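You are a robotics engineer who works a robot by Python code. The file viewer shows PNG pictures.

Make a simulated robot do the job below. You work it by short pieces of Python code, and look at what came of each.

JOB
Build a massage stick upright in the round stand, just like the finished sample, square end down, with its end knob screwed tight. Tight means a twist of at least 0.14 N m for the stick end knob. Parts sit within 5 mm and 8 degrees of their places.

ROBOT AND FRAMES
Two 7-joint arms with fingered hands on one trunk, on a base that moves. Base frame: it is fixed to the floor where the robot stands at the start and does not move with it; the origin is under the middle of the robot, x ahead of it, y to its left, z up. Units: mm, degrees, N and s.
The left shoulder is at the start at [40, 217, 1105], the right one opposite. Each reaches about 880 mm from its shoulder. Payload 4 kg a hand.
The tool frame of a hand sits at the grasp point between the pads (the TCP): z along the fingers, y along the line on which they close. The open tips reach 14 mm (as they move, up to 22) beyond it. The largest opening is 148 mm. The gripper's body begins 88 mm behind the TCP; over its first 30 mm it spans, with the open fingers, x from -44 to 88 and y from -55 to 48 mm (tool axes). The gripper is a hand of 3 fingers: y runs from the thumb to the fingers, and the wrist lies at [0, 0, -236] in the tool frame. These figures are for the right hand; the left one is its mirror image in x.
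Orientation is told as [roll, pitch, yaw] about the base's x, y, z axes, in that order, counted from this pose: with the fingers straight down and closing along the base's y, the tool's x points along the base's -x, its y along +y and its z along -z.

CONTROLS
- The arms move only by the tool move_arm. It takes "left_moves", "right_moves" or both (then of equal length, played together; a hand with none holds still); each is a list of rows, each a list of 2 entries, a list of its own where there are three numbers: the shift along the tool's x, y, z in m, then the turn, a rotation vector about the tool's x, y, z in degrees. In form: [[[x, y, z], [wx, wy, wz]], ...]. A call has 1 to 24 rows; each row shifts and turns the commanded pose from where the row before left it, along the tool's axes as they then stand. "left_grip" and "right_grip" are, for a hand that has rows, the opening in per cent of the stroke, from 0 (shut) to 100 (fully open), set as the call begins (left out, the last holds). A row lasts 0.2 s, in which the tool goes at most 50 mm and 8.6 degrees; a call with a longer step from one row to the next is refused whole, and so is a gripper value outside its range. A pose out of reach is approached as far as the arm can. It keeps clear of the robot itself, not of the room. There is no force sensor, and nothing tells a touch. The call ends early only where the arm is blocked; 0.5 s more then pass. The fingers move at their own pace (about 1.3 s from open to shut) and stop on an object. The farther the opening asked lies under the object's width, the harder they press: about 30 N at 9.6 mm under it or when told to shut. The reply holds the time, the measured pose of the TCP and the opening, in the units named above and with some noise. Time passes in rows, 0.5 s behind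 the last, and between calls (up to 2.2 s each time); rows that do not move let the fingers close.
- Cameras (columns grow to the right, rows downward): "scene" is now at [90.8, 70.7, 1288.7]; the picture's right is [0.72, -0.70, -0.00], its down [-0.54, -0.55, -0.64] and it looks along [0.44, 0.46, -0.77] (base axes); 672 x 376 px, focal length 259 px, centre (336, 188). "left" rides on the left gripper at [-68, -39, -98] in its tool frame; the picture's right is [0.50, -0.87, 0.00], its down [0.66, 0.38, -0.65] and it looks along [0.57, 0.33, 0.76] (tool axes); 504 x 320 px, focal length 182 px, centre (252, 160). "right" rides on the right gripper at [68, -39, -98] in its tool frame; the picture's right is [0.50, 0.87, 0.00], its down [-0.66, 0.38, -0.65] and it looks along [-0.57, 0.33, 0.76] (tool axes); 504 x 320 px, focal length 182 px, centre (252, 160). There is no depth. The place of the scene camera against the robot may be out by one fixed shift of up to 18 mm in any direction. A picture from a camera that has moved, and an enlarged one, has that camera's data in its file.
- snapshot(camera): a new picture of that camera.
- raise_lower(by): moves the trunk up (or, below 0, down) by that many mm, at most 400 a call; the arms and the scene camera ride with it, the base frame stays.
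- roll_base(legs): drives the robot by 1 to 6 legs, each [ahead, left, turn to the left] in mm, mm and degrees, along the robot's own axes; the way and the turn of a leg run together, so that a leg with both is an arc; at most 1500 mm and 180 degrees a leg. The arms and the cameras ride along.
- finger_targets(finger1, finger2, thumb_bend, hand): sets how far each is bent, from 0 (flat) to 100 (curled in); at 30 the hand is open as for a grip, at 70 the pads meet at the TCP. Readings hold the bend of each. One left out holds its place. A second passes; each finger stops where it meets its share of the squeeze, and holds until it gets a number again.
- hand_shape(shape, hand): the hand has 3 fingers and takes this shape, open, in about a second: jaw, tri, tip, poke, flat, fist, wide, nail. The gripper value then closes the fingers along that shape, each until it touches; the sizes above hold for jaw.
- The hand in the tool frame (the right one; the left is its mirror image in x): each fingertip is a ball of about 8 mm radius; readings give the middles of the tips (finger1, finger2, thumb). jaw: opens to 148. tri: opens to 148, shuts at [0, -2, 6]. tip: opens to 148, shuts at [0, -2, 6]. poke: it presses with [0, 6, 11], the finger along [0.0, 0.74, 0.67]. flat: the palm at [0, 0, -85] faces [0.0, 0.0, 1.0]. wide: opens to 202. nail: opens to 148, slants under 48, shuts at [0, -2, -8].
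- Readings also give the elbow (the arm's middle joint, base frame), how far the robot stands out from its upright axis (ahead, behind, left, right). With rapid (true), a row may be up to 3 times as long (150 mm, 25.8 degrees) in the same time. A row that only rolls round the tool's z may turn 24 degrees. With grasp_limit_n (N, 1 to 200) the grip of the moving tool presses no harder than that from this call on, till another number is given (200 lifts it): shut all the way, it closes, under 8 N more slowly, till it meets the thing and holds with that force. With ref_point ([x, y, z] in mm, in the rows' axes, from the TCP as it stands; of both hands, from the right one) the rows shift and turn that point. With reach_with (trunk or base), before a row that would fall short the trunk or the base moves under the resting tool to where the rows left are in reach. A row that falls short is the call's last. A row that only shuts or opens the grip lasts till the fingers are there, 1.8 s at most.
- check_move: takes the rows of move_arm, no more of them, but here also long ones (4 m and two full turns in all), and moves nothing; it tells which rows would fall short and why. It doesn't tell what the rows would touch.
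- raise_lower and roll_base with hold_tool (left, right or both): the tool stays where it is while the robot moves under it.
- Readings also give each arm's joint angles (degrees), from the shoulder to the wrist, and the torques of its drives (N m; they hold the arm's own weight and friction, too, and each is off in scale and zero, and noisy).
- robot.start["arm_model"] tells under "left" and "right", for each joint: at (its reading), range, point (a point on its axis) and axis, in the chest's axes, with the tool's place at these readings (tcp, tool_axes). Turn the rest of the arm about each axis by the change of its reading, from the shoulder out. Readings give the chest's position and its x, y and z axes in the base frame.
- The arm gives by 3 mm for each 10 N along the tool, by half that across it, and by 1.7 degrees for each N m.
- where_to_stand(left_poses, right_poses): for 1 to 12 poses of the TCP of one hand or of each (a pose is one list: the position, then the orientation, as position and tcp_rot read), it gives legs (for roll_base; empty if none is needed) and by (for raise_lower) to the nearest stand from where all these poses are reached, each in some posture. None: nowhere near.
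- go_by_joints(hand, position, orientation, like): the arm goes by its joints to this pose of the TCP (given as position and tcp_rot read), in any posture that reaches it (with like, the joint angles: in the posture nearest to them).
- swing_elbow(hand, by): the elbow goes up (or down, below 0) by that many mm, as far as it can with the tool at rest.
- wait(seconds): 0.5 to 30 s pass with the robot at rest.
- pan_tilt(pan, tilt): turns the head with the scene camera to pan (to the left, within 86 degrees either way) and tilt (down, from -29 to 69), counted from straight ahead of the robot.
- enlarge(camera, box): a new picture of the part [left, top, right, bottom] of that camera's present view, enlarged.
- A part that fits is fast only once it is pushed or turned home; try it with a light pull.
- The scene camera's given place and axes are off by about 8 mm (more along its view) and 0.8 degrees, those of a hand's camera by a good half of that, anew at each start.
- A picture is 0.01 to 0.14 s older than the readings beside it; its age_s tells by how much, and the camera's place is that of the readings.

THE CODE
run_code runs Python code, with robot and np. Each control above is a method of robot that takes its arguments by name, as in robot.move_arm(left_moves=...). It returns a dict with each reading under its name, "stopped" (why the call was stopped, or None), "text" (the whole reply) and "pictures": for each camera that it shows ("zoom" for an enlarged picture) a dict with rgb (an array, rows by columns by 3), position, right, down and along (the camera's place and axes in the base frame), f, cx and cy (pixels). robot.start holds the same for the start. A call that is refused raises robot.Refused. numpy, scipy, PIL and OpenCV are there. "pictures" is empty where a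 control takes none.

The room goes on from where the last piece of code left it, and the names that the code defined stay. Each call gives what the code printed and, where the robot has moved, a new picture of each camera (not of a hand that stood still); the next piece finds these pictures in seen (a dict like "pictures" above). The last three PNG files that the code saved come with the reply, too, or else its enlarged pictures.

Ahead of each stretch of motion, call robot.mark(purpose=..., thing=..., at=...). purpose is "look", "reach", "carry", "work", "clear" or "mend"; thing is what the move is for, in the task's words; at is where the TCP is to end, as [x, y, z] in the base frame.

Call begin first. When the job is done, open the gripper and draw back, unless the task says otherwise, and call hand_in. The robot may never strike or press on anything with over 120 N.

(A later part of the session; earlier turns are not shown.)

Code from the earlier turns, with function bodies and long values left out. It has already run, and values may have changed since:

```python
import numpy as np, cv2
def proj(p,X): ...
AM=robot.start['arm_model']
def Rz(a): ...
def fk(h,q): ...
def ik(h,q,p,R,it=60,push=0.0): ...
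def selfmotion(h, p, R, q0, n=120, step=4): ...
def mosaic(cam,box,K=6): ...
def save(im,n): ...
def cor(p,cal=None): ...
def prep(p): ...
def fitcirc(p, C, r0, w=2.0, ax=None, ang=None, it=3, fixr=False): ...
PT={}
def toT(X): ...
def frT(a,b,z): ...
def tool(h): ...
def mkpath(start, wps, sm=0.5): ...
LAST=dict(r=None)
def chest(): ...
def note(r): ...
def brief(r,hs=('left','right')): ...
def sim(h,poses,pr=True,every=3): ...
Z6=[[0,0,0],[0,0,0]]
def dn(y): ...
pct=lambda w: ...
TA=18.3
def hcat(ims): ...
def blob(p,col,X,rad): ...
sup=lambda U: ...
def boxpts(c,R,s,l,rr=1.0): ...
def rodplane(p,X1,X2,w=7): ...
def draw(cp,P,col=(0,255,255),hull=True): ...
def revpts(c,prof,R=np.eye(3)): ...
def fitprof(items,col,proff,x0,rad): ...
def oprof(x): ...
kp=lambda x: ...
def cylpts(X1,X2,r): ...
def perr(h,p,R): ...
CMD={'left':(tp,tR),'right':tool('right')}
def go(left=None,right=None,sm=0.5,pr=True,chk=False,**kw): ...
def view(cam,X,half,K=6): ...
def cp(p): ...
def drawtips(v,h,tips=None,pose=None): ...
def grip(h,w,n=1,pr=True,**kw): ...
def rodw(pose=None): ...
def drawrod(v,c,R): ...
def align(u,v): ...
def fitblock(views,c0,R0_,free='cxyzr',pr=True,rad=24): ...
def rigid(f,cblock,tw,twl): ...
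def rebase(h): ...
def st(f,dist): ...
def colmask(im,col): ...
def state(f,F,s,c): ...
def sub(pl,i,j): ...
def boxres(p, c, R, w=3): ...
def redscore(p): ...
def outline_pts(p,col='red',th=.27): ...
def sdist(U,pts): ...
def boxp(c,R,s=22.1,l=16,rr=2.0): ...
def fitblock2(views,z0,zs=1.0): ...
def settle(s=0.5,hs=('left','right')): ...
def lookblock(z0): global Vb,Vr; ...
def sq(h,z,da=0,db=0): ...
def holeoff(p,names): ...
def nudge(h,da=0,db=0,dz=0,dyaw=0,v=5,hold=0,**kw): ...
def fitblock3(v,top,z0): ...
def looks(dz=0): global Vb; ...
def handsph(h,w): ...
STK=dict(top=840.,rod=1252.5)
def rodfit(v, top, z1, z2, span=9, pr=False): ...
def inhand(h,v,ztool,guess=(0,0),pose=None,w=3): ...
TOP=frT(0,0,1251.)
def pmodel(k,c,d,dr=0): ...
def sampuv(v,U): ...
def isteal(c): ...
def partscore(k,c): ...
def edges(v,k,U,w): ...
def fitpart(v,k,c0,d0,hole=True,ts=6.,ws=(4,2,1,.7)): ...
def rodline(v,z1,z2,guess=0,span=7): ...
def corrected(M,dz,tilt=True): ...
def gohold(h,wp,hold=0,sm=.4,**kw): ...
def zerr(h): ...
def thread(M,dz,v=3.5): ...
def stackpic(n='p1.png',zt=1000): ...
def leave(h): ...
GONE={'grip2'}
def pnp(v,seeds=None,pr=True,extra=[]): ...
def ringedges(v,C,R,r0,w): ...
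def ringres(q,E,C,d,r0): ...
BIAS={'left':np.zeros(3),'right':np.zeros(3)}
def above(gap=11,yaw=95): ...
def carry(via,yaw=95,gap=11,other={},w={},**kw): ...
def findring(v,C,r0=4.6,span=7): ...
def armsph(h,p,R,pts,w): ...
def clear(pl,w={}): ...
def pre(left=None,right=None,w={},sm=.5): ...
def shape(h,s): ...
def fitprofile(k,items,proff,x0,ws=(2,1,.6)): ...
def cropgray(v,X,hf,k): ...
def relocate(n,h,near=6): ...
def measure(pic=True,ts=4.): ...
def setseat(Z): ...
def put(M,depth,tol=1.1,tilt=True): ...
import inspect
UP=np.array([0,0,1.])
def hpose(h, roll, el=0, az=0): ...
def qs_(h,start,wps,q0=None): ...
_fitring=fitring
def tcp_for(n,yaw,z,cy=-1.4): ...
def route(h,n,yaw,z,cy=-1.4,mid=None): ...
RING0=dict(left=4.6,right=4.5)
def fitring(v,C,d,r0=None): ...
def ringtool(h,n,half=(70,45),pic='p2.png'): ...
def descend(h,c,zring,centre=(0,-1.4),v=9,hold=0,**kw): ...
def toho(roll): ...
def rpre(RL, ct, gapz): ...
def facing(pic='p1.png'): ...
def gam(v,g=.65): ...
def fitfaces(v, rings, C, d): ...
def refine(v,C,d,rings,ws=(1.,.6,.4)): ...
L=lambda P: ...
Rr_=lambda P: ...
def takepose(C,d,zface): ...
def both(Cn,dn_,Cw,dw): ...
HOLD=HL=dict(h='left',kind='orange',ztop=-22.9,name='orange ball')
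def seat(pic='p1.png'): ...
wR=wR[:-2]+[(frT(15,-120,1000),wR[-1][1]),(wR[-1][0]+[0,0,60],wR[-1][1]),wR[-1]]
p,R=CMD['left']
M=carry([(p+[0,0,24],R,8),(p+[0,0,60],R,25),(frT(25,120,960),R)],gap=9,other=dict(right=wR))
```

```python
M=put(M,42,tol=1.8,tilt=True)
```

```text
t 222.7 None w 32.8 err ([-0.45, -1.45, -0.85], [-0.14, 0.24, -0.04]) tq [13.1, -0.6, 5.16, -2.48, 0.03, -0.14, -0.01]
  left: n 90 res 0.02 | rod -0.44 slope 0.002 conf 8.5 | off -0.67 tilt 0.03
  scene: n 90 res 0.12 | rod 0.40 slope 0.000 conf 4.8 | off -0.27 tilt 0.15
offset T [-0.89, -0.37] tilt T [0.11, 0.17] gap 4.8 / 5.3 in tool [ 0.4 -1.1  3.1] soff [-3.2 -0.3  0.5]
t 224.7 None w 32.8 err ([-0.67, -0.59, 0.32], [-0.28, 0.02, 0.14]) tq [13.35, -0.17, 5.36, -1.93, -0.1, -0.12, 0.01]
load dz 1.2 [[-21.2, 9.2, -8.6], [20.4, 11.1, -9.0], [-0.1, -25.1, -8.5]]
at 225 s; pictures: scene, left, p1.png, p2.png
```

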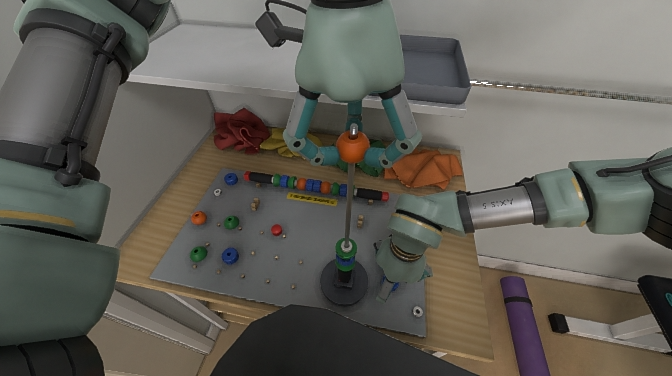

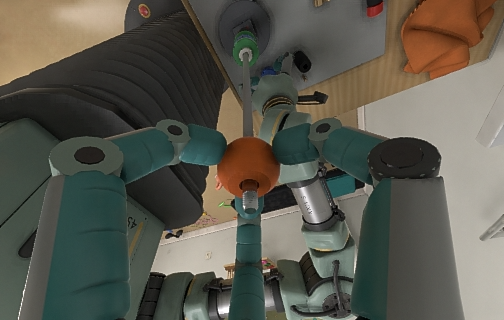

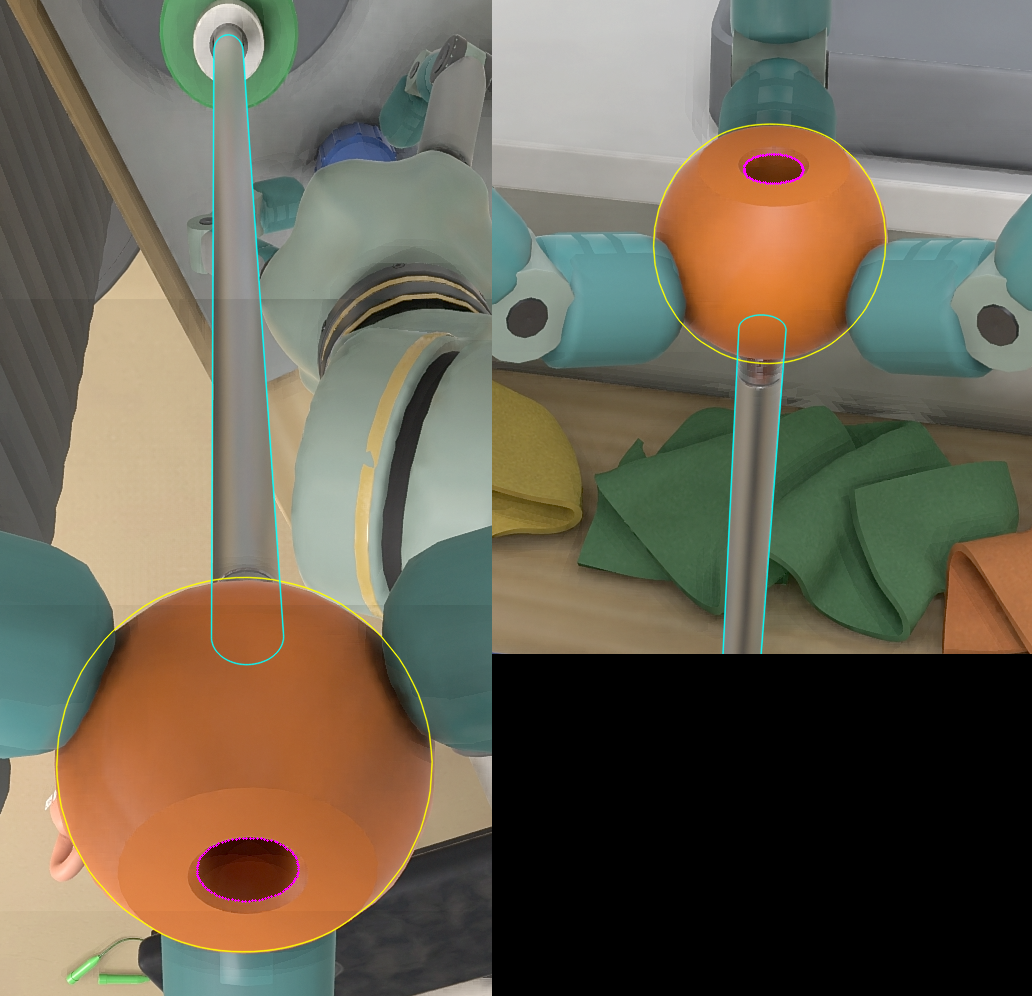

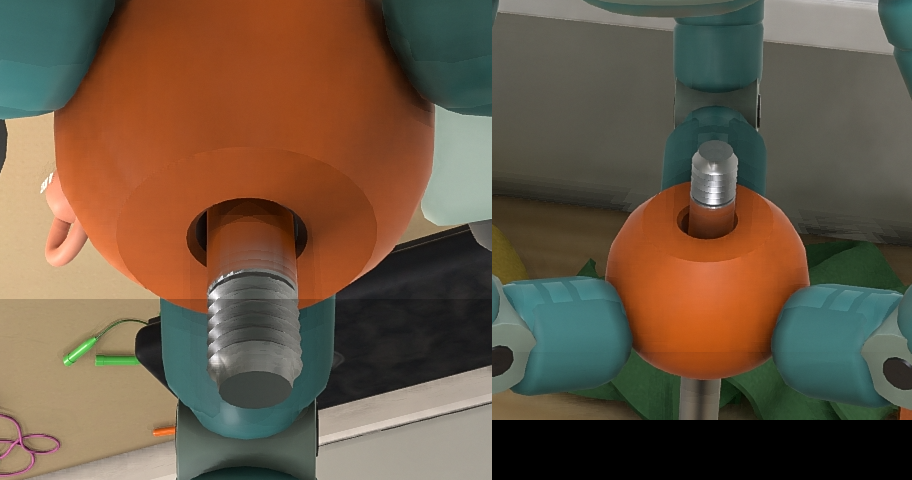

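```python
cR=ringtool('right','blue1',pic='p3.png')
for n,y in(('blue3',67),('blue3',187),('orange2',90),('green3',90),('green4',90),('green4',150),('spacer4',90),('blue4',90)):
    print(n,y);pre(route('left',n,y,840),None)
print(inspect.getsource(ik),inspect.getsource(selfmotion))
```

```text
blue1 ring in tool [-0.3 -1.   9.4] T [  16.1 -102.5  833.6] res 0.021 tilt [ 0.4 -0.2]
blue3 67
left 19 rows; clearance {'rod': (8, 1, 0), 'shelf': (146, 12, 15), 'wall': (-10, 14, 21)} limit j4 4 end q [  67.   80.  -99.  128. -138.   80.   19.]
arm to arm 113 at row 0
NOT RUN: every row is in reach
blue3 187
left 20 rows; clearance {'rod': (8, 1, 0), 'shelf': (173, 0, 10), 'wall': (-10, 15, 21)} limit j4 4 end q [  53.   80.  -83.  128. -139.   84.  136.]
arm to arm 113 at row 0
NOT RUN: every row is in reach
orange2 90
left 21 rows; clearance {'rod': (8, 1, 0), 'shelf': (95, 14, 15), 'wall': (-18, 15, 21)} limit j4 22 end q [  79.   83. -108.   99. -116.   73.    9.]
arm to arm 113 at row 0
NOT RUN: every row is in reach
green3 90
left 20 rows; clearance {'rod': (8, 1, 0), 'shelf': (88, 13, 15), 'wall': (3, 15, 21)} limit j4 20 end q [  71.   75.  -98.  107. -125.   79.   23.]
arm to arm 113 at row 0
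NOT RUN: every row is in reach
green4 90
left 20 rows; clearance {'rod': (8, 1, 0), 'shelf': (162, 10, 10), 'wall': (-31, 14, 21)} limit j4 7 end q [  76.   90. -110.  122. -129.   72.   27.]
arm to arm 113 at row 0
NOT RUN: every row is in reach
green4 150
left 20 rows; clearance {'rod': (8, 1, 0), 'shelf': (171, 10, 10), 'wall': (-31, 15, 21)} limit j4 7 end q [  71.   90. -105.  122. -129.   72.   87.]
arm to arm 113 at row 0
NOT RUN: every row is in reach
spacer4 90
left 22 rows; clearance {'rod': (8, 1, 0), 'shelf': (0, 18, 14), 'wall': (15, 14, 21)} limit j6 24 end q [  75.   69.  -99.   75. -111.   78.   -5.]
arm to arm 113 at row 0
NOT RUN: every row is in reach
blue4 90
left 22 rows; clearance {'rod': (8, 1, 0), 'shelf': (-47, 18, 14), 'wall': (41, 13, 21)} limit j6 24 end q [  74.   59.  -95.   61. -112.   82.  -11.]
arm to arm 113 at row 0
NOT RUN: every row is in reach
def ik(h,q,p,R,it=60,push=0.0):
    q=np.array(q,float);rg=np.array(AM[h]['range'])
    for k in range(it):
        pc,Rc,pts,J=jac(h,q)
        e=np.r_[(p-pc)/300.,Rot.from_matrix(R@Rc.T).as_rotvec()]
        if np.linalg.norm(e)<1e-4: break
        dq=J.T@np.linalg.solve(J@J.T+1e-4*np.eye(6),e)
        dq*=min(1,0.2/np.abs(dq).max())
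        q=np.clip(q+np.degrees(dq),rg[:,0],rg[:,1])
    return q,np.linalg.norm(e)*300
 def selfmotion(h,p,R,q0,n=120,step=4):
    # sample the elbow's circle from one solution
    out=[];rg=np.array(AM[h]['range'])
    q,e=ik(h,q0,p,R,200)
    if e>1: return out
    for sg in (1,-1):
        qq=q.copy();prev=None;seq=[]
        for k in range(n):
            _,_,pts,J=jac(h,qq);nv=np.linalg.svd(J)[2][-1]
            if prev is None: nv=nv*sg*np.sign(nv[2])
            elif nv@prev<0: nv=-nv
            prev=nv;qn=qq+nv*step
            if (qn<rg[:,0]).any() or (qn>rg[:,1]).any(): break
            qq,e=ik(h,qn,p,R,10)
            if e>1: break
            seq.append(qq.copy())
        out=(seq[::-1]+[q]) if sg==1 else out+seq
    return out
at 225 s; pictures: scene, p3.png
```

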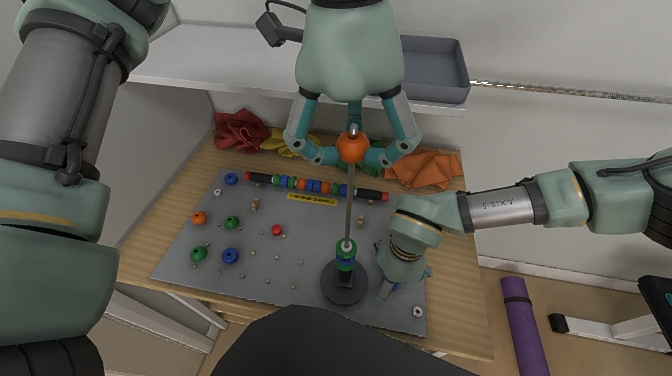

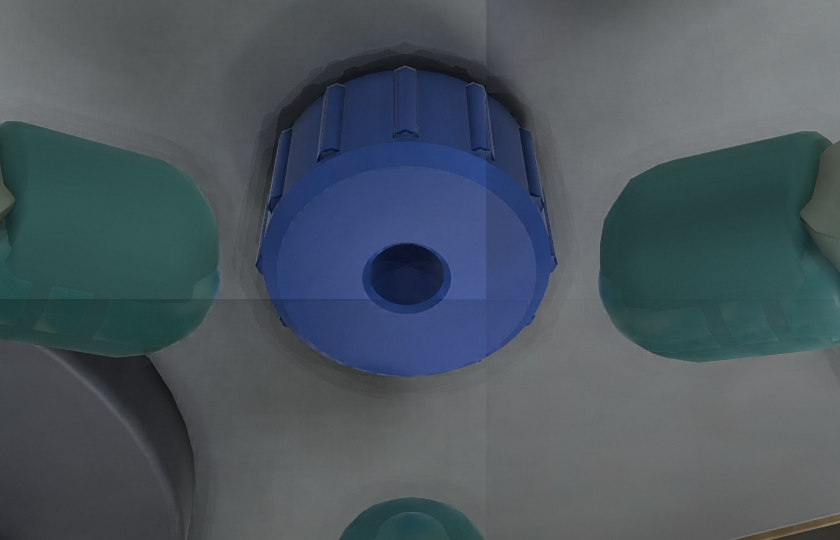

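```python
c,Ax=chest();p,R=CMD['left'];q0=np.array(LAST['r']['left_joint angles'])
sm_=selfmotion('left',Ax.T@(p-c),Ax.T@R,q0)
print('shoulder',toT(fk('left',q0)[2][1]@Ax.T+c),'elbow now',toT(LAST['r']['left_elbow']))
keep=LAST['r']
for q in sm_[::4]:
    e=toT(fk('left',q)[2][3]@Ax.T+c);s=''
    if e[2]>1380:
      for n,y in(('blue3',67),('orange2',90),('green4',90),('spacer4',90)):
        LAST['r']=dict(keep);LAST['r']['left_joint angles']=q;o=sim('left',mkpath(CMD['left'],route('left',n,y,812)),pr=False);LAST['r']=keep
        Q=np.array([a for a,_ in o]);rg=np.array(AM['left']['range']);mg=np.minimum(Q-rg[:,0],rg[:,1]-Q).min(0)
        s+=' | %s bmax %.0f j%d %.0f'%(n,max(toT(b[3])[1] for _,b in o),mg.argmin()+1,mg.min())
    print(np.round(q),np.round(e),s)
```

```text
shoulder [-279.5  167.7 1233.8] elbow now [  54.3  269.  1346.8]
[  97.   25.  -52.  120. -136.  162.   47.] [  76.  236. 1294.] 
[ 100.   27.  -55.  120. -126.  153.   54.] [  71.  246. 1306.] 
[ 103.   29.  -61.  120. -118.  143.   60.] [  64.  258. 1324.] 
[ 108.   31.  -67.  120. -109.  133.   64.] [  53.  271. 1347.] 
[ 114.   33.  -75.  120. -102.  123.   67.] [  40.  282. 1372.] 
[121.  34. -84. 120. -95. 114.  68.] [  23.  291. 1400.]  | blue3 bmax 502 j4 4 | orange2 bmax 513 j3 20 | green4 bmax 527 j4 6 | spacer4 bmax 480 j4 25
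[128.  34. -93. 120. -88. 105.  68.] [   4.  295. 1428.]  | blue3 bmax 500 j4 4 | orange2 bmax 513 j3 11 | green4 bmax 527 j3 1 | spacer4 bmax 477 j3 23
[ 135.   33. -102.  120.  -81.   97.   67.] [ -18.  296. 1456.]  | blue3 bmax 498 j4 4 | orange2 bmax 512 j3 2 | green4 bmax 527 j3 0 | spacer4 bmax 474 j3 14
[ 142.   31. -112.  120.  -74.   89.   65.] [ -42.  291. 1484.]  | blue3 bmax 494 j3 0 | orange2 bmax 511 j3 0 | green4 bmax 527 j3 0 | spacer4 bmax 469 j3 5
[ 149.   29. -121.  120.  -67.   82.   62.] [ -68.  281. 1511.]  | blue3 bmax 494 j3 0 | orange2 bmax 511 j3 0 | green4 bmax 527 j3 0 | spacer4 bmax 465 j3 0
[ 155.   25. -129.  120.  -58.   75.   57.] [ -95.  266. 1534.]  | blue3 bmax 494 j3 0 | orange2 bmax 511 j3 0 | green4 bmax 527 j3 0 | spacer4 bmax 465 j3 0
[ 160.   20. -137.  120.  -50.   69.   52.] [-121.  246. 1555.]  | blue3 bmax 494 j3 0 | orange2 bmax 511 j3 0 | green4 bmax 527 j1 0 | spacer4 bmax 465 j3 0
[ 164.   15. -144.  120.  -41.   65.   44.] [-147.  222. 1571.]  | blue3 bmax 494 j1 0 | orange2 bmax 511 j3 0 | green4 bmax 527 j1 0 | spacer4 bmax 465 j3 0
at 225 s; pictures: none, as the robot has not moved
```

```python
for n,y in(('blue3',67),('green4',90),('orange2',90)):
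    p,R=tcp_for(n,y,812);q,e=ik('left',np.array([67,70,-95,116,-133,84,39.]),Ax.T@(p-c),Ax.T@R,200);print(n)
    for q in selfmotion('left',Ax.T@(p-c),Ax.T@R,q)[::4]: print('  ',np.round(q),np.round(toT(fk('left',q)[2][3]@Ax.T+c)))
```

```text
blue3
   [  -4.   60.  -13.  125. -163.  116.  -14.] [-203.  472. 1044.]
   [  -1.   65.  -20.  125. -156.  108.   -6.] [-191.  484. 1070.]
   [   5.   70.  -30.  125. -152.  100.    1.] [-177.  491. 1095.]
   [  12.   73.  -40.  125. -148.   94.    6.] [-165.  496. 1116.]
   [  21.   75.  -51.  125. -146.   89.   10.] [-155.  497. 1133.]
   [  31.   77.  -63.  125. -144.   86.   13.] [-146.  498. 1147.]
   [  41.   78.  -75.  125. -142.   82.   16.] [-138.  497. 1158.]
   [  51.   78.  -86.  125. -141.   79.   18.] [-131.  496. 1169.]
   [  61.   78.  -98.  125. -140.   76.   21.] [-124.  495. 1179.]
   [  71.   77. -110.  125. -138.   73.   23.] [-116.  493. 1189.]
   [  81.   76. -121.  125. -137.   70.   26.] [-107.  489. 1201.]
   [  90.   75. -133.  125. -136.   66.   30.] [ -97.  485. 1214.]
   [  99.   72. -144.  125. -135.   61.   34.] [ -83.  477. 1230.]
green4
   [ -20.   55.   12.  119. -164.  119.  -12.] [-262.  474. 1034.]
   [ -22.   61.    9.  119. -156.  110.   -4.] [-254.  491. 1062.]
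   [ -24.   67.    5.  119. -149.  100.    5.] [-243.  504. 1093.]
   [ -25.   73.    0.  119. -143.   91.   12.] [-228.  514. 1126.]
   [ -23.   80.   -7.  119. -138.   82.   19.] [-210.  520. 1158.]
   [ -16.   84.  -17.  119. -134.   75.   24.] [-196.  521. 1180.]
   [  -7.   86.  -29.  119. -133.   72.   27.] [-188.  520. 1191.]
   [   4.   87.  -41.  119. -132.   71.   28.] [-184.  520. 1196.]
   [  15.   87.  -52.  119. -132.   70.   29.] [-182.  519. 1200.]
   [  26.   88.  -64.  119. -131.   69.   29.] [-180.  519. 1202.]
   [  37.   88.  -75.  119. -131.   68.   30.] [-178.  519. 1205.]
   [  48.   88.  -87.  119. -131.   68.   30.] [-177.  518. 1206.]
   [  59.   88.  -98.  119. -131.   67.   30.] [-175.  518. 1208.]
   [  70.   88. -110.  119. -130.   66.   31.] [-174.  518. 1210.]
   [  82.   88. -121.  119. -130.   66.   31.] [-172.  517. 1213.]
   [  93.   87. -133.  119. -130.   65.   32.] [-169.  517. 1215.]
   [ 103.   87. -145.  119. -129.   63.   33.] [-166.  516. 1219.]
orange2
   [   1.   57.    2.   96. -163.  118.  -25.] [-187.  461. 1034.]
   [   1.   61.   -4.   96. -154.  110.  -18.] [-184.  475. 1059.]
   [   3.   66.  -11.   96. -146.  102.  -11.] [-179.  487. 1085.]
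   [   6.   71.  -20.   96. -139.   95.   -5.] [-172.  495. 1110.]
   [  12.   75.  -31.   96. -133.   88.   -1.] [-164.  500. 1131.]
   [  20.   77.  -42.   96. -129.   83.    2.] [-157.  502. 1148.]
   [  29.   79.  -54.   96. -126.   80.    4.] [-151.  503. 1161.]
   [  39.   80.  -66.   96. -123.   76.    6.] [-146.  503. 1172.]
   [  49.   81.  -78.   96. -121.   74.    8.] [-141.  503. 1180.]
   [  59.   81.  -90.   96. -118.   71.    9.] [-136.  502. 1189.]
   [  69.   81. -102.   96. -116.   69.   10.] [-132.  501. 1197.]
   [  79.   80. -114.   96. -114.   66.   11.] [-126.  499. 1205.]
   [  89.   79. -125.   96. -111.   63.   13.] [-120.  497. 1215.]
   [  98.   77. -137.   96. -108.   59.   14.] [-112.  494. 1226.]
at 225 s; pictures: none, as the robot has not moved
```

```python
print(LAST['r']['trunk travel left (down, up)'],LAST['r']['stands out'])
def elb(n,y,z,dc,h='left',R=None):
    p,R_=tcp_for(n,y,z);R=R_ if R is None else R;cc=c+Rz(TA)@dc
    q,e=ik(h,np.array([67,70,-95,116,-133,84,39.]) if h=='left' else np.array([87,0,-120,100,-110,70,50.]),Ax.T@(p-cc),Ax.T@R,200);return q,toT(fk(h,q)[2][3]@Ax.T+cc),e
for dc in((0,0,0),(0,0,80),(0,0,140),(0,0,200),(0,-50,0),(0,-70,0),(-60,-40,0),(-100,0,0)):
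    print(dc,[(n,*[int(x) for x in (elb(n,90,812,dc)[1][1],elb(n,90,900,dc)[1][1],elb(n,90,812,dc)[0][3])]) for n in('blue3','orange2','green3','green4','spacer4','blue4')])
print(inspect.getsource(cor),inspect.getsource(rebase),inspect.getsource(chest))
```

```text
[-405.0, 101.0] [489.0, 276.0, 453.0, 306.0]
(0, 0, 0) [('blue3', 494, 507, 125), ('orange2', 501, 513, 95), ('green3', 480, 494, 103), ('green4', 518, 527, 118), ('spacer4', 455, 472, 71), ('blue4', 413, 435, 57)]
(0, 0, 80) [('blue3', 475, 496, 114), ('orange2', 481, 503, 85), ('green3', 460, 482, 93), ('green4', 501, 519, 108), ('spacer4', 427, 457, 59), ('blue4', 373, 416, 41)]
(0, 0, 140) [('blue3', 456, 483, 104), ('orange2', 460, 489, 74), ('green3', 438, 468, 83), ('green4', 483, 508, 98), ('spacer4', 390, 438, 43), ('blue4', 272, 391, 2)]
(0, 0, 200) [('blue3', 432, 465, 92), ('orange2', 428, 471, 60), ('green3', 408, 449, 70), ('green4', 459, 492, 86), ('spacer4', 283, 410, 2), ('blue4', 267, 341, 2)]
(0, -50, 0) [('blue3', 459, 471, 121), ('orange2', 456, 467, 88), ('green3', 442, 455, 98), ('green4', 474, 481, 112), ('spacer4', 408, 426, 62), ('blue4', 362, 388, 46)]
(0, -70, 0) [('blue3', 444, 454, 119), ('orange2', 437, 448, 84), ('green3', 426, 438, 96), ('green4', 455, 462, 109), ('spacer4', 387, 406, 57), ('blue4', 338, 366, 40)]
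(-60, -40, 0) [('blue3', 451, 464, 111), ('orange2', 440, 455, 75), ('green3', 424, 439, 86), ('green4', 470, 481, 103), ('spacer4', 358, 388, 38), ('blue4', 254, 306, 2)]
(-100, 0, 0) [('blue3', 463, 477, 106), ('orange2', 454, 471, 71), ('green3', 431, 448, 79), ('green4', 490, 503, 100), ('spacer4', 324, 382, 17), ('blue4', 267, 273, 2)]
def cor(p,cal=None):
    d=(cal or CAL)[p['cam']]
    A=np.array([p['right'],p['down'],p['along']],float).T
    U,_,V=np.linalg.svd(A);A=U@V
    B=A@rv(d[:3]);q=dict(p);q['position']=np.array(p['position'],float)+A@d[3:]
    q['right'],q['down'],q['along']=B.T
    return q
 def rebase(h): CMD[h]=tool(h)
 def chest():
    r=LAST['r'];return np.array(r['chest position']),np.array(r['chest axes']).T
at 225 s; pictures: none, as the robot has not moved
```

```python
p,R=CMD['left'];wL=leave('left')+[(frT(5,70,1284),dn(92)),(frT(15,170,1190),dn(85))]
if pre(wL,None,w={'left':47}):
    robot.mark(purpose='clear',thing='orange ball',at=wL[-1][0].tolist())
    grip('left',47,2,pr=False);STK['top']=1019
    stackpic('p1.png')
    r=go(left=wL)
    robot.mark(purpose='reach',thing='blue roller (step right for elbow room)',at=(PT['blue3']+[0,0,-18]).tolist())
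    r=note(robot.roll_base(legs=[[8,-64,0]],hold_tool='both'));print(r['text'][:300]);brief(r);print(r['robot x, y, heading'],[perr(h,*CMD[h]) for h in('left','right')])
```

```text
left 10 rows; clearance {'rod': (15, 1, 0), 'shelf': (166, 9, 10), 'wall': (84, 9, 21)} limit j4 17 end q [ 115.   60.  -79.  127. -111.  137.   27.]
arm to arm 111 at row 0
t 228.7 stopped None chest z 1233.0
  left T [  17.   169.5 1189.7] rot [0.0, 0.0, 103.2] w 47.9 q [ 116.   59.  -79.  127. -110.  136.   28.] elbowT [ -40.4  426.1 1330.6]
     tips [[-26.9, 15.5, -8.3], [27.2, 14.4, -8.5], [0.6, -31.8, -8.2]] tq [10.44, -3.13, 4.74, -2.38, 0.04, 0.01, -0.02]
   left err ([1.42, -1.31, -1.36], [0.05, -0.02, -0.14])
t: 230.8
left_position: [308.4, 474.9, 1187.5]
left_tcp_rot: [0.2, 0.1, 103.4]
left_grip_width: 47.9
left_shape: nail
left_bend: [61.0, 61.0, 50.0]
left_fingertips: [[-26.9, 15.5, -8.3], [27.2, 14.4, -8.5], [0.6, -31.8, -8.2]]
left_joint angles: [121.7, 69.3, -86.2, 124.9, -116.0, 142.1, 11.9]
left_
t 230.8 stopped None chest z 1233.1
  left T [  15.8  170.9 1187.5] rot [0.2, 0.1, 103.4] w 47.9 q [ 122.   69.  -86.  125. -116.  142.   12.] elbowT [ -92.7  403.8 1317.5]
     tips [[-26.9, 15.5, -8.3], [27.2, 14.4, -8.5], [0.6, -31.8, -8.2]] tq [8.74, -6.49, 5.47, -1.9, 0.08, 0.0, 0.07]
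  right T [  14.9 -101.6  842.4] rot [0.1, -0.1, 146.5] w 47.9 q [  88.   -2. -118.  101. -118.   74.   35.] elbowT [  -5.1 -354.1 1210.2]
     tips [[26.6, 15.1, -8.2], [-26.7, 15.9, -7.8], [-0.2, -33.0, -7.8]] tq [20.28, -0.95, 5.78, 1.42, -0.04, -0.03, 0.05]
[32.3, 96.2, 7.5] [([2.21, 0.52, -2.31], [-0.12, 0.08, 0.13]), ([0.63, 2.74, -2.61], [0.03, 0.29, 0.15])]
at 231 s; pictures: scene, left, p1.png
```

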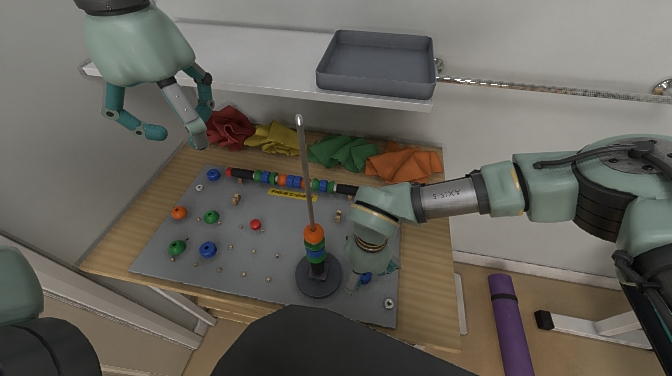

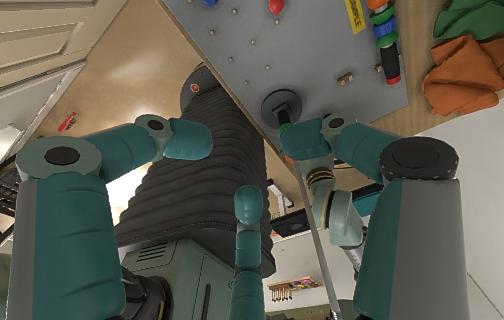

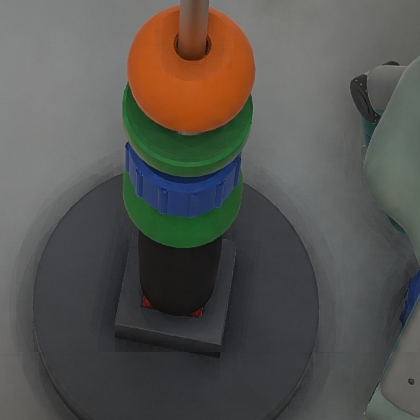

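```python
CMD['left']=(CMD['left'][0]+Rz(TA)@[.8,1.8,-1],CMD['left'][1]);CMD['right']=(CMD['right'][0]+Rz(TA)@[0,1.2,-1],CMD['right'][1])
for n in('blue3','green3','green4','orange2','blue4','spacer1'):
    try: relocate(n,'scene')
    except Exception as e: print(n,e)
v=view('scene',TOP-[0,0,20],(45,45));print(rodline(v,1200,1245))
cR=ringtool('right','blue1',pic=None)
w=cp(v);draw(w,cylpts(TOP-[0,0,100],TOP,4));save(w,'p1.png')
def stackpic(n='p1.png'):
    p=robot.snapshot(camera='scene')['pictures']['scene'];p['cam']='scene';u=proj(cor(p),frT(0,0,STK['top']+25));u0=proj(cor(p),frT(0,0,811))
    v=prep(mosaic('scene',[min(u[0],u0[0])-32,u[1]-10,max(u[0],u0[0])+32,u0[1]+25]));save(v,n);return v
```

```text
blue3 moved [0.4 0.6 0. ] 4.46 0.1
green3 moved [0.3 0.5 0. ] 4.39 0.1
green4 moved [0.5 0.6 0. ] 4.39 0.09
orange2 moved [0.4 0.4 0. ] 4.37 0.1
blue4 moved [0.5 0.5 0. ] 4.3 0.15
spacer1 moved [-0.   0.5  0. ] 4.51 0.06
(array([-0.6,  0.8,  0. ]), np.float64(0.09999999999994996), np.float64(1.0408340855860843e-17), np.float64(5.260686146012028))
blue1 ring in tool [11.  -5.3 -6.7] T [  25.4 -107.3  849. ] res 0.092 tilt [-10.4   4.3]
at 231 s; pictures: p1.png
```

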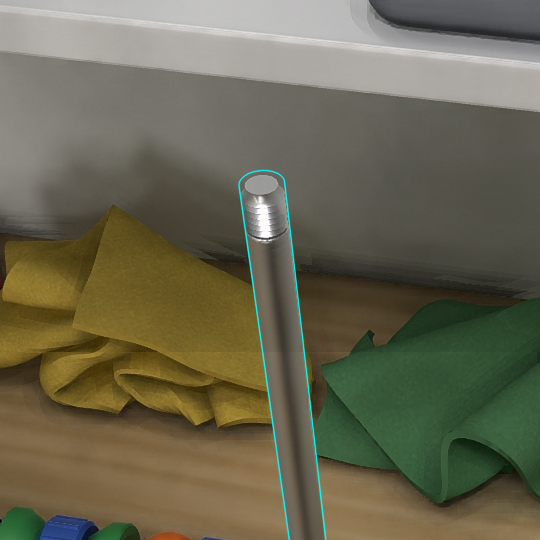

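```python
def ringtool(h,n,half=(60,42),pic='p2.png'):
    v=view(h,PT[n],half);C0_=findring(v,PT[n]);best=None
    for off in((0,0,0),(.5,0,0),(-.5,0,0),(0,.5,0),(0,-.5,0)):
        for w0 in(3,1.):
            C1_=fitcirc(cor(v),C0_+off,4.55,w=w0,it=2,fixr=True)[0]
            C,d,e,E=refine(v,C1_,UP,[(RING0[h],0)],ws=(.6,.4,.3))
            sc=e+abs(C[2]-PT[n][2])*.004+np.degrees(np.hypot(*d[:2]))*.003
            if best is None or sc<best[0]: best=(sc,C,d,e,E)
        if best[0]<.04: break
    _,C,d,e,E=best;p,R=tool(h);c=R.T@(C-p)
    print(n,'ring in tool',c,'T',toT(C),'res %.3f'%e,'tilt',np.degrees(d[:2]))
    if pic:
        w=gam(v,.8)
        for e_ in E: cv2.circle(w['rgb'],tuple(int(x) for x in e_),1,(255,0,255),-1)
        save(w,pic)
    return c
cR=ringtool('right','blue1')
```

```text
blue1 ring in tool [1.  0.8 9.5] T [  14.3 -103.2  832.9] res 0.029 tilt [0.6 0.1]
at 231 s; pictures: p2.png
```

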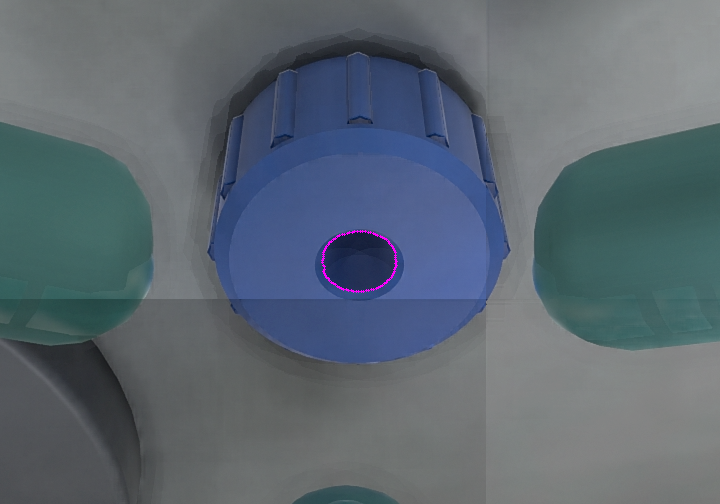

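```python
def fitring(v,C,d,r0=None):
    r0=r0 or RING0[v['cam']];best=_fitring(v,C,d,r0)
    if best[2]>.04:
        R=align(UP,d+[1e-7,0,0])
        for off in((0,0),(.7,0),(-.7,0),(0,.7),(0,-.7),(1.4,0),(-1.4,0),(0,1.4),(0,-1.4)):
            C1_=fitcirc(cor(v),C+R[:,:2]@off,r0,w=1.2,ax=(R[:,0],R[:,1]),it=2,fixr=True)[0];o=refine(v,C1_,d,[(r0,0)],ws=(.6,.4,.3))
            if o[2]<best[2]-.005 and np.linalg.norm(o[0]-C)<8: best=o
            if best[2]<.032: break
    return best
def downwp(h,c,zring,centre=(-.3,-1.4),v=8):
    p,R=CMD[h];q=p+R@[c[0]-centre[0],c[1]-centre[1],c[2]-zring];return [(q+[0,0,min(14,(p[2]-q[2])/2)],R,v),(q,R,v*.7)]
wR=downwp('right',cR,-18.5)
pt,Rt=tcp_for('blue3',67,844);wL=[(frT(10,265,1000),dn(72)),(pt+[0,0,60],Rt),(pt,Rt,25)]
if pre(wL,wR):
    robot.mark(purpose='reach',thing='blue rollers',at=wR[-1][0].tolist())
    r=go(left=wL,right=wR)
    cR=ringtool('right','blue1',pic=None);cL=ringtool('left','blue3',pic='p3.png')
    if np.hypot(cR[0],cR[1]+1.4)<3 and abs(cR[2]+18.5)<2.5:
        grip('right',0,1,grasp_limit_n=7)
        HOLD=HR=dict(h='right',kind='blue',ztop=cR[2],name='blue roller');setseat(seat())
```

```text
left 12 rows; clearance {'rod': (107, 0, 2), 'shelf': (138, 5, 15), 'wall': (36, 7, 21)} limit j4 13 end q [  84.   87. -117.  122. -130.   74.    7.]
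right 7 rows; clearance {'rod': (32, 0, 12), 'shelf': (173, 0, 17), 'wall': (638, 0, 12)} limit j2 21 end q [  85.   -2. -120.   98. -120.   72.   35.]
arm to arm 209 at row 0
t 233.5 stopped None chest z 1233.1
  left T [  1.9 283.1 845. ] rot [0.1, 0.0, 85.6] w 47.9 q [  78.   88. -111.  124. -131.   75.    8.] elbowT [-178.1  457.3 1213.4]
     tips [[-26.9, 15.5, -8.3], [27.2, 14.4, -8.5], [0.6, -31.8, -8.2]] tq [5.13, 2.76, 5.04, 1.17, -0.12, -0.09, 0.01]
  right T [  12.9 -104.7  814.5] rot [0.1, -0.1, 146.5] w 47.9 q [  85.   -2. -120.   98. -120.   72.   35.] elbowT [  -4.3 -347.3 1187.9]
     tips [[26.6, 15.1, -8.2], [-26.7, 15.9, -7.8], [-0.2, -33.0, -7.8]] tq [20.69, -2.17, 5.78, 1.12, 0.02, 0.12, 0.06]
   left err ([-1.89, -0.6, -0.44], [0.01, 0.06, 0.28])
   right err ([1.07, 3.36, -0.97], [0.16, 0.22, 0.19])
blue1 ring in tool [ -0.4  -1.7 -17.7] T [  15.  -101.1  832.8] res 0.035 tilt [ 0.3 -0.2]
blue3 ring in tool [-2.4 -1.6 11.9] T [  3.3 284.3 831.6] res 0.016 tilt [-0.6 -0.6]
t 234.9 stopped None chest z 1233.1
  right T [  13.  -104.6  814.4] rot [0.1, -0.1, 146.5] w 31.9 q [  85.   -2. -120.   98. -120.   72.   35.] elbowT [  -4.3 -347.3 1187.9]
     tips [[20.3, 10.4, -8.7], [-19.9, 10.4, -8.9], [0.7, -24.2, -9.4]] tq [20.68, -1.79, 6.17, 1.55, 0.07, 0.1, 0.04]
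   err ([1.19, 3.41, -1.07], [0.16, 0.22, 0.19]) bend [67.0, 67.0, 54.0]
blue ring: top in tool [  0.3  -1.3 -19. ] tilt [-0.4  0.6] res 0.026
at 235 s; pictures: scene, right, left, p3.png, p1.png
```

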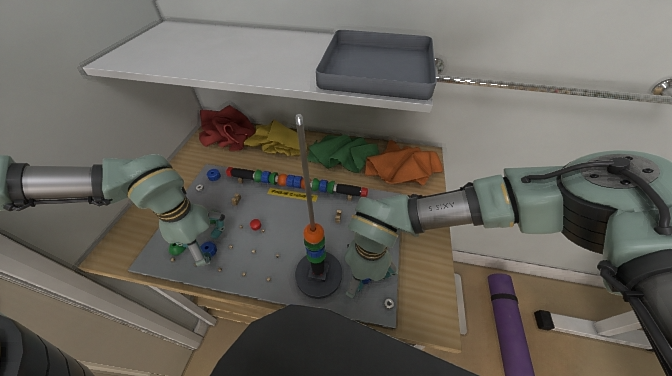

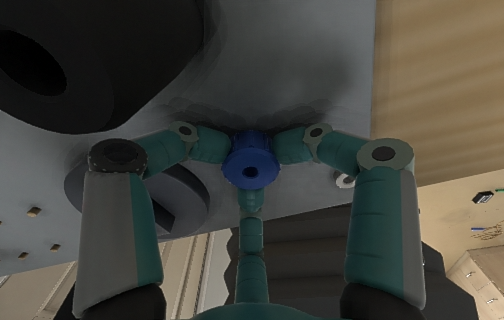

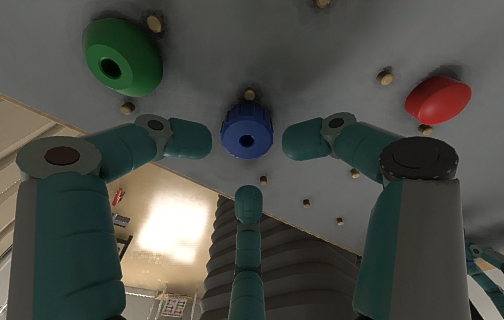

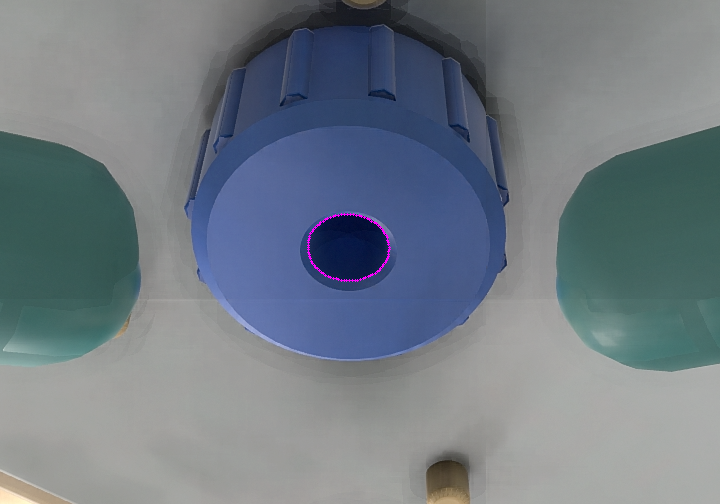

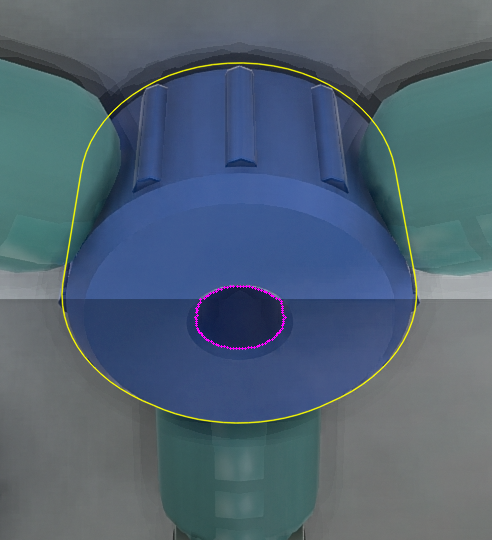

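```python
GONE.add('blue1');p,R=CMD['right'];wL=downwp('left',cL,-18.7,v=6)
M=carry([(p+[0,0,24],R,9),(p+[0,0,80],R,35),(frT(18,-122,1000),R)],yaw=108,gap=10,other=dict(left=wL))
```

```text
left 9 rows; clearance {'rod': (211, 0, 12), 'shelf': (187, 1, 14), 'wall': (43, 0, 21)} limit j4 22 end q [  75.   84. -113.  119. -131.   68.   10.]
right 19 rows; clearance {'rod': (19, 18, 8), 'shelf': (115, 7, 15), 'wall': (531, 18, 6)} limit j2 10 end q [133. -13. -92.  73. -82. 112.  20.]
arm to arm 286 at row 1
t 239.8 None w 31.6 q [133. -12. -91.  74. -83. 112.  20.] err ([2.76, 0.81, -0.74], [-0.05, 0.18, 0.17])
  right: n 90 res 0.02 | rod -1.93 slope -0.001 conf 6.5 | off -1.52 tilt -0.50
  scene: n 90 res 0.16 | rod -0.10 slope 0.000 conf 4.9 | off -1.05 tilt 0.07
offset T [2.6, -0.14] tilt T [0.48, 0.26] gap 9.2 / 9.0 in tool [ 0.8 -2.2  2.4] soff [-4.6 -3.5 -0.2]
at 240 s; pictures: scene, right, left, p1.png
```

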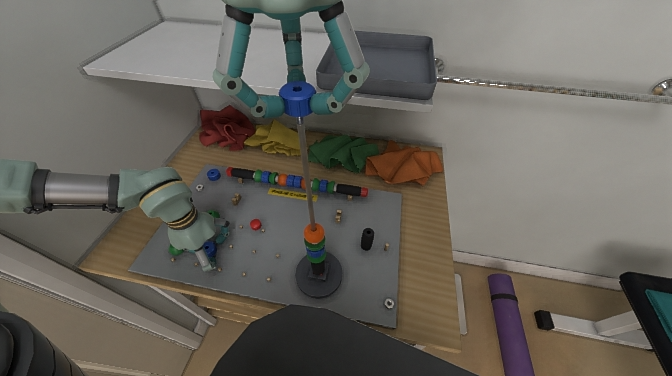

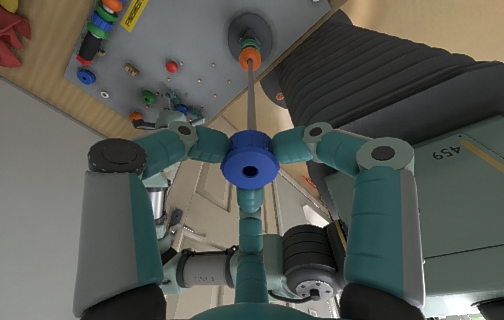

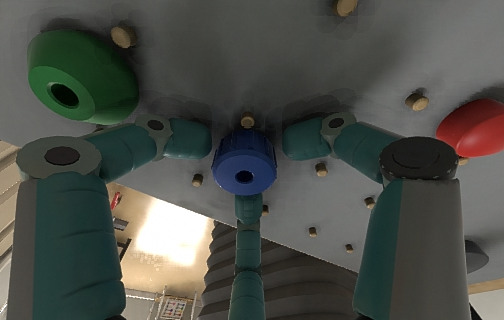

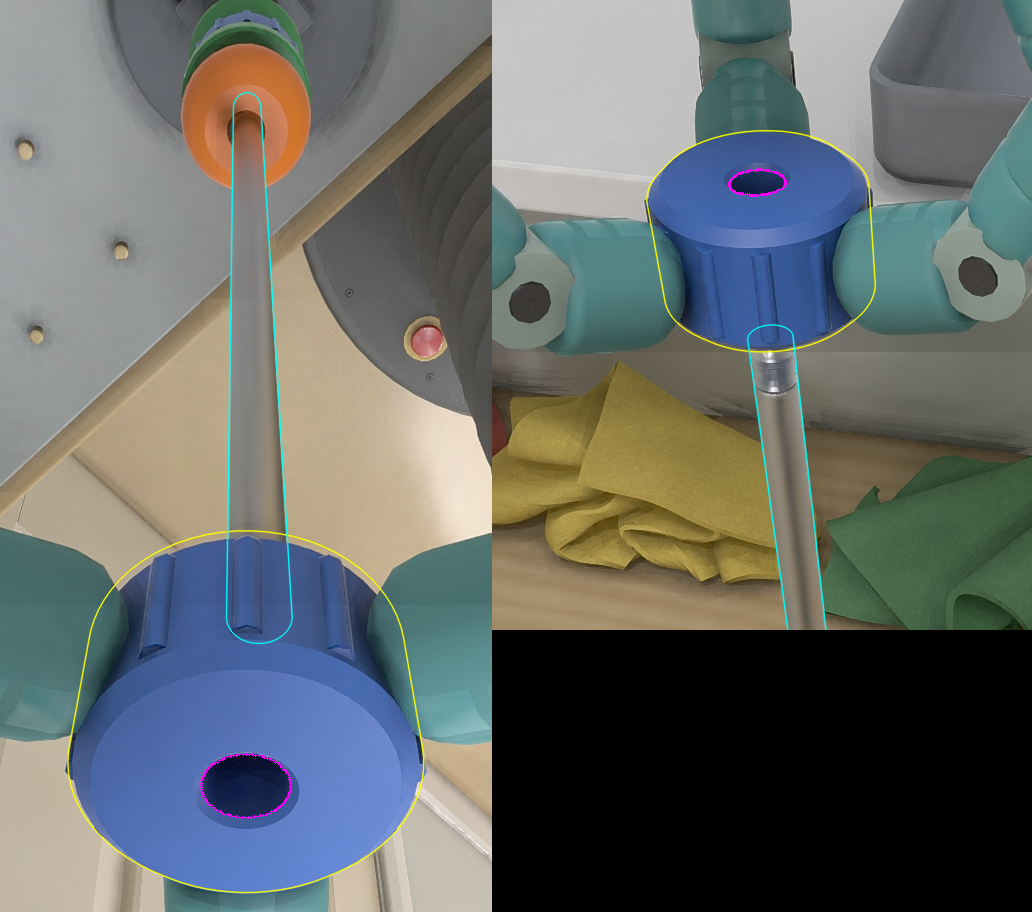

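```python
BIAS['right']=BIAS['right']-M['off']*.8
M=put(M,38,tol=1.9,tilt=False)
cL=ringtool('left','blue3',pic=None)
```

```text
t 240.9 None w 31.6 err ([1.42, -0.63, -1.5], [-0.05, 0.07, 0.19]) tq [15.76, 7.59, 4.74, -4.68, -0.03, -0.05, 0.04]
  right: n 90 res 0.02 | rod -0.67 slope 0.001 conf 7.3 | off 0.76 tilt -0.63
  scene: n 90 res 0.16 | rod -0.00 slope 0.000 conf 4.7 | off -0.14 tilt 0.06
offset T [-0.69, -0.4] tilt T [0.62, 0.29] gap 4.7 / 5.8 in tool [ 0.7 -2.1  2.5] soff [-4.7 -2.7  1.1]
t 242.9 None w 31.6 err ([1.97, 0.58, -1.55], [-0.03, 0.11, 0.1]) tq [16.85, 6.95, 5.06, -4.13, -0.02, -0.02, 0.09]
load dz -0.1 [[20.3, 10.4, -8.7], [-18.9, 10.5, -9.2], [0.0, -25.2, -7.9]]
blue3 ring in tool [ -1.1   0.1 -19.7] T [  4.6 284.3 831.7] res 0.020 tilt [-0.3 -0.5]
at 243 s; pictures: scene, right, p1.png, p2.png
```

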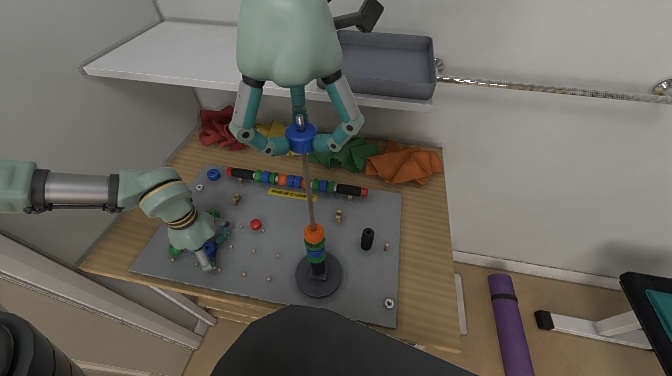

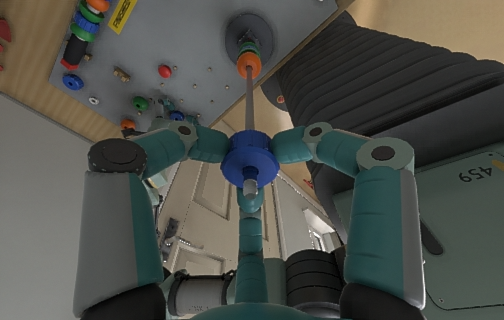

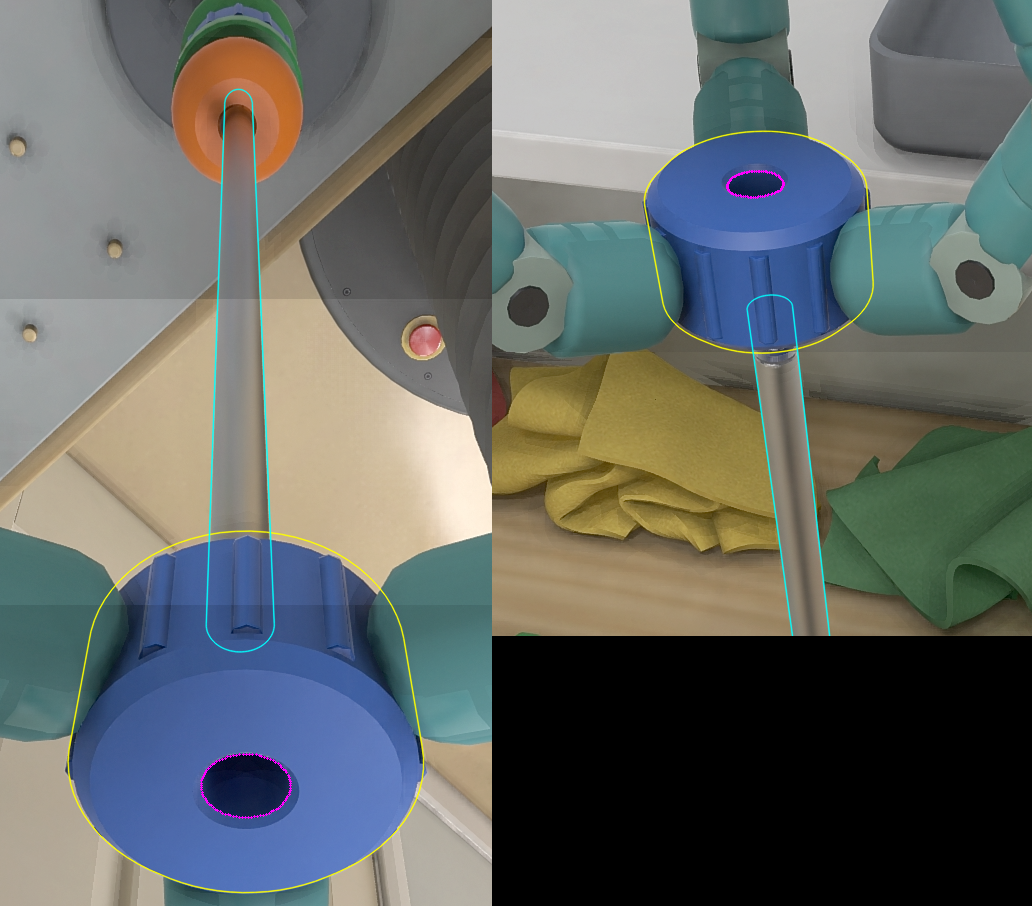

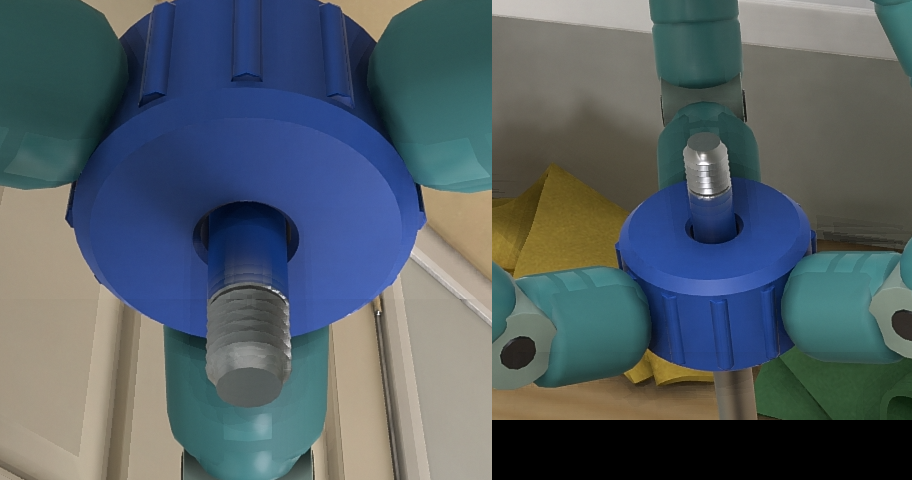

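```python
def swap(op,cl,lim=7,w=47):
    r=note(robot.move_arm(left_moves=[Z6],right_moves=[Z6],**{op+'_grip':pct(w),cl+'_grip':0},grasp_limit_n=lim))
    print('t',r['t'],op,r[op+'_grip_width'],cl,r[cl+'_grip_width'],r[cl+'_fingertips']);return r
robot.mark(purpose='clear',thing='blue roller on the rod (left hand grips the next)',at=CMD['right'][0].tolist())
swap('right','left');STK['top']=1041
stackpic('p2.png')
HOLD=HL=dict(h='left',kind='blue',ztop=cL[2],name='blue roller');Z=seat('p3.png');setseat(Z);GONE.add('blue3')
if Z['e']<.05 and LAST['r']['right_grip_width']>44:
    wR=route('right','spacer1',60,828,mid=np.array([-15,-130.]))
    p,R=CMD['left']
    M=carry([(p+[0,0,24],R,9),(p+[0,0,70],R,35),(frT(15,215,1020),dn(82))],yaw=108,gap=10,other=dict(right=wR),w={'right':28},right_grip=pct(28))
```

```text
t 244.1 right 48.0 left 31.6 [[-21.8, 11.4, -7.8], [19.2, 10.4, -8.1], [-0.9, -23.8, -8.6]]
blue ring: top in tool [ -0.3  -0.6 -20.4] tilt [-0.1  0.5] res 0.022
left 20 rows; clearance {'rod': (14, 17, 0), 'shelf': (143, 8, 15), 'wall': (35, 5, 21)} limit j4 10 end q [ 118.   38.  -71.  115. -109.  144.   60.]
right 18 rows; clearance {'rod': (5, 1, 8), 'shelf': (178, 7, 10), 'wall': (531, 1, 6)} limit j2 11 end q [  87.    7. -122.  115. -128.   74.  112.]
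arm to arm 184 at row 13
t 248.9 None w 30.5 q [ 118.   38.  -71.  115. -108.  143.   61.] err ([0.48, -1.65, 0.11], [-0.16, -0.1, 0.03])
  left: n 90 res 0.01 | rod -0.37 slope 0.001 conf 7.3 | off 0.41 tilt 0.15
  scene: n 90 res 0.12 | rod -0.10 slope 0.000 conf 4.9 | off -0.08 tilt -0.75
offset T [0.45, 0.09] tilt T [-0.06, -0.82] gap 10.5 / 10.4 in tool [-0.5 -0.8  0.5] soff [-3.6 -2.1 -0.1]
at 249 s; pictures: scene, right, left, p2.png, p3.png, p1.png
```

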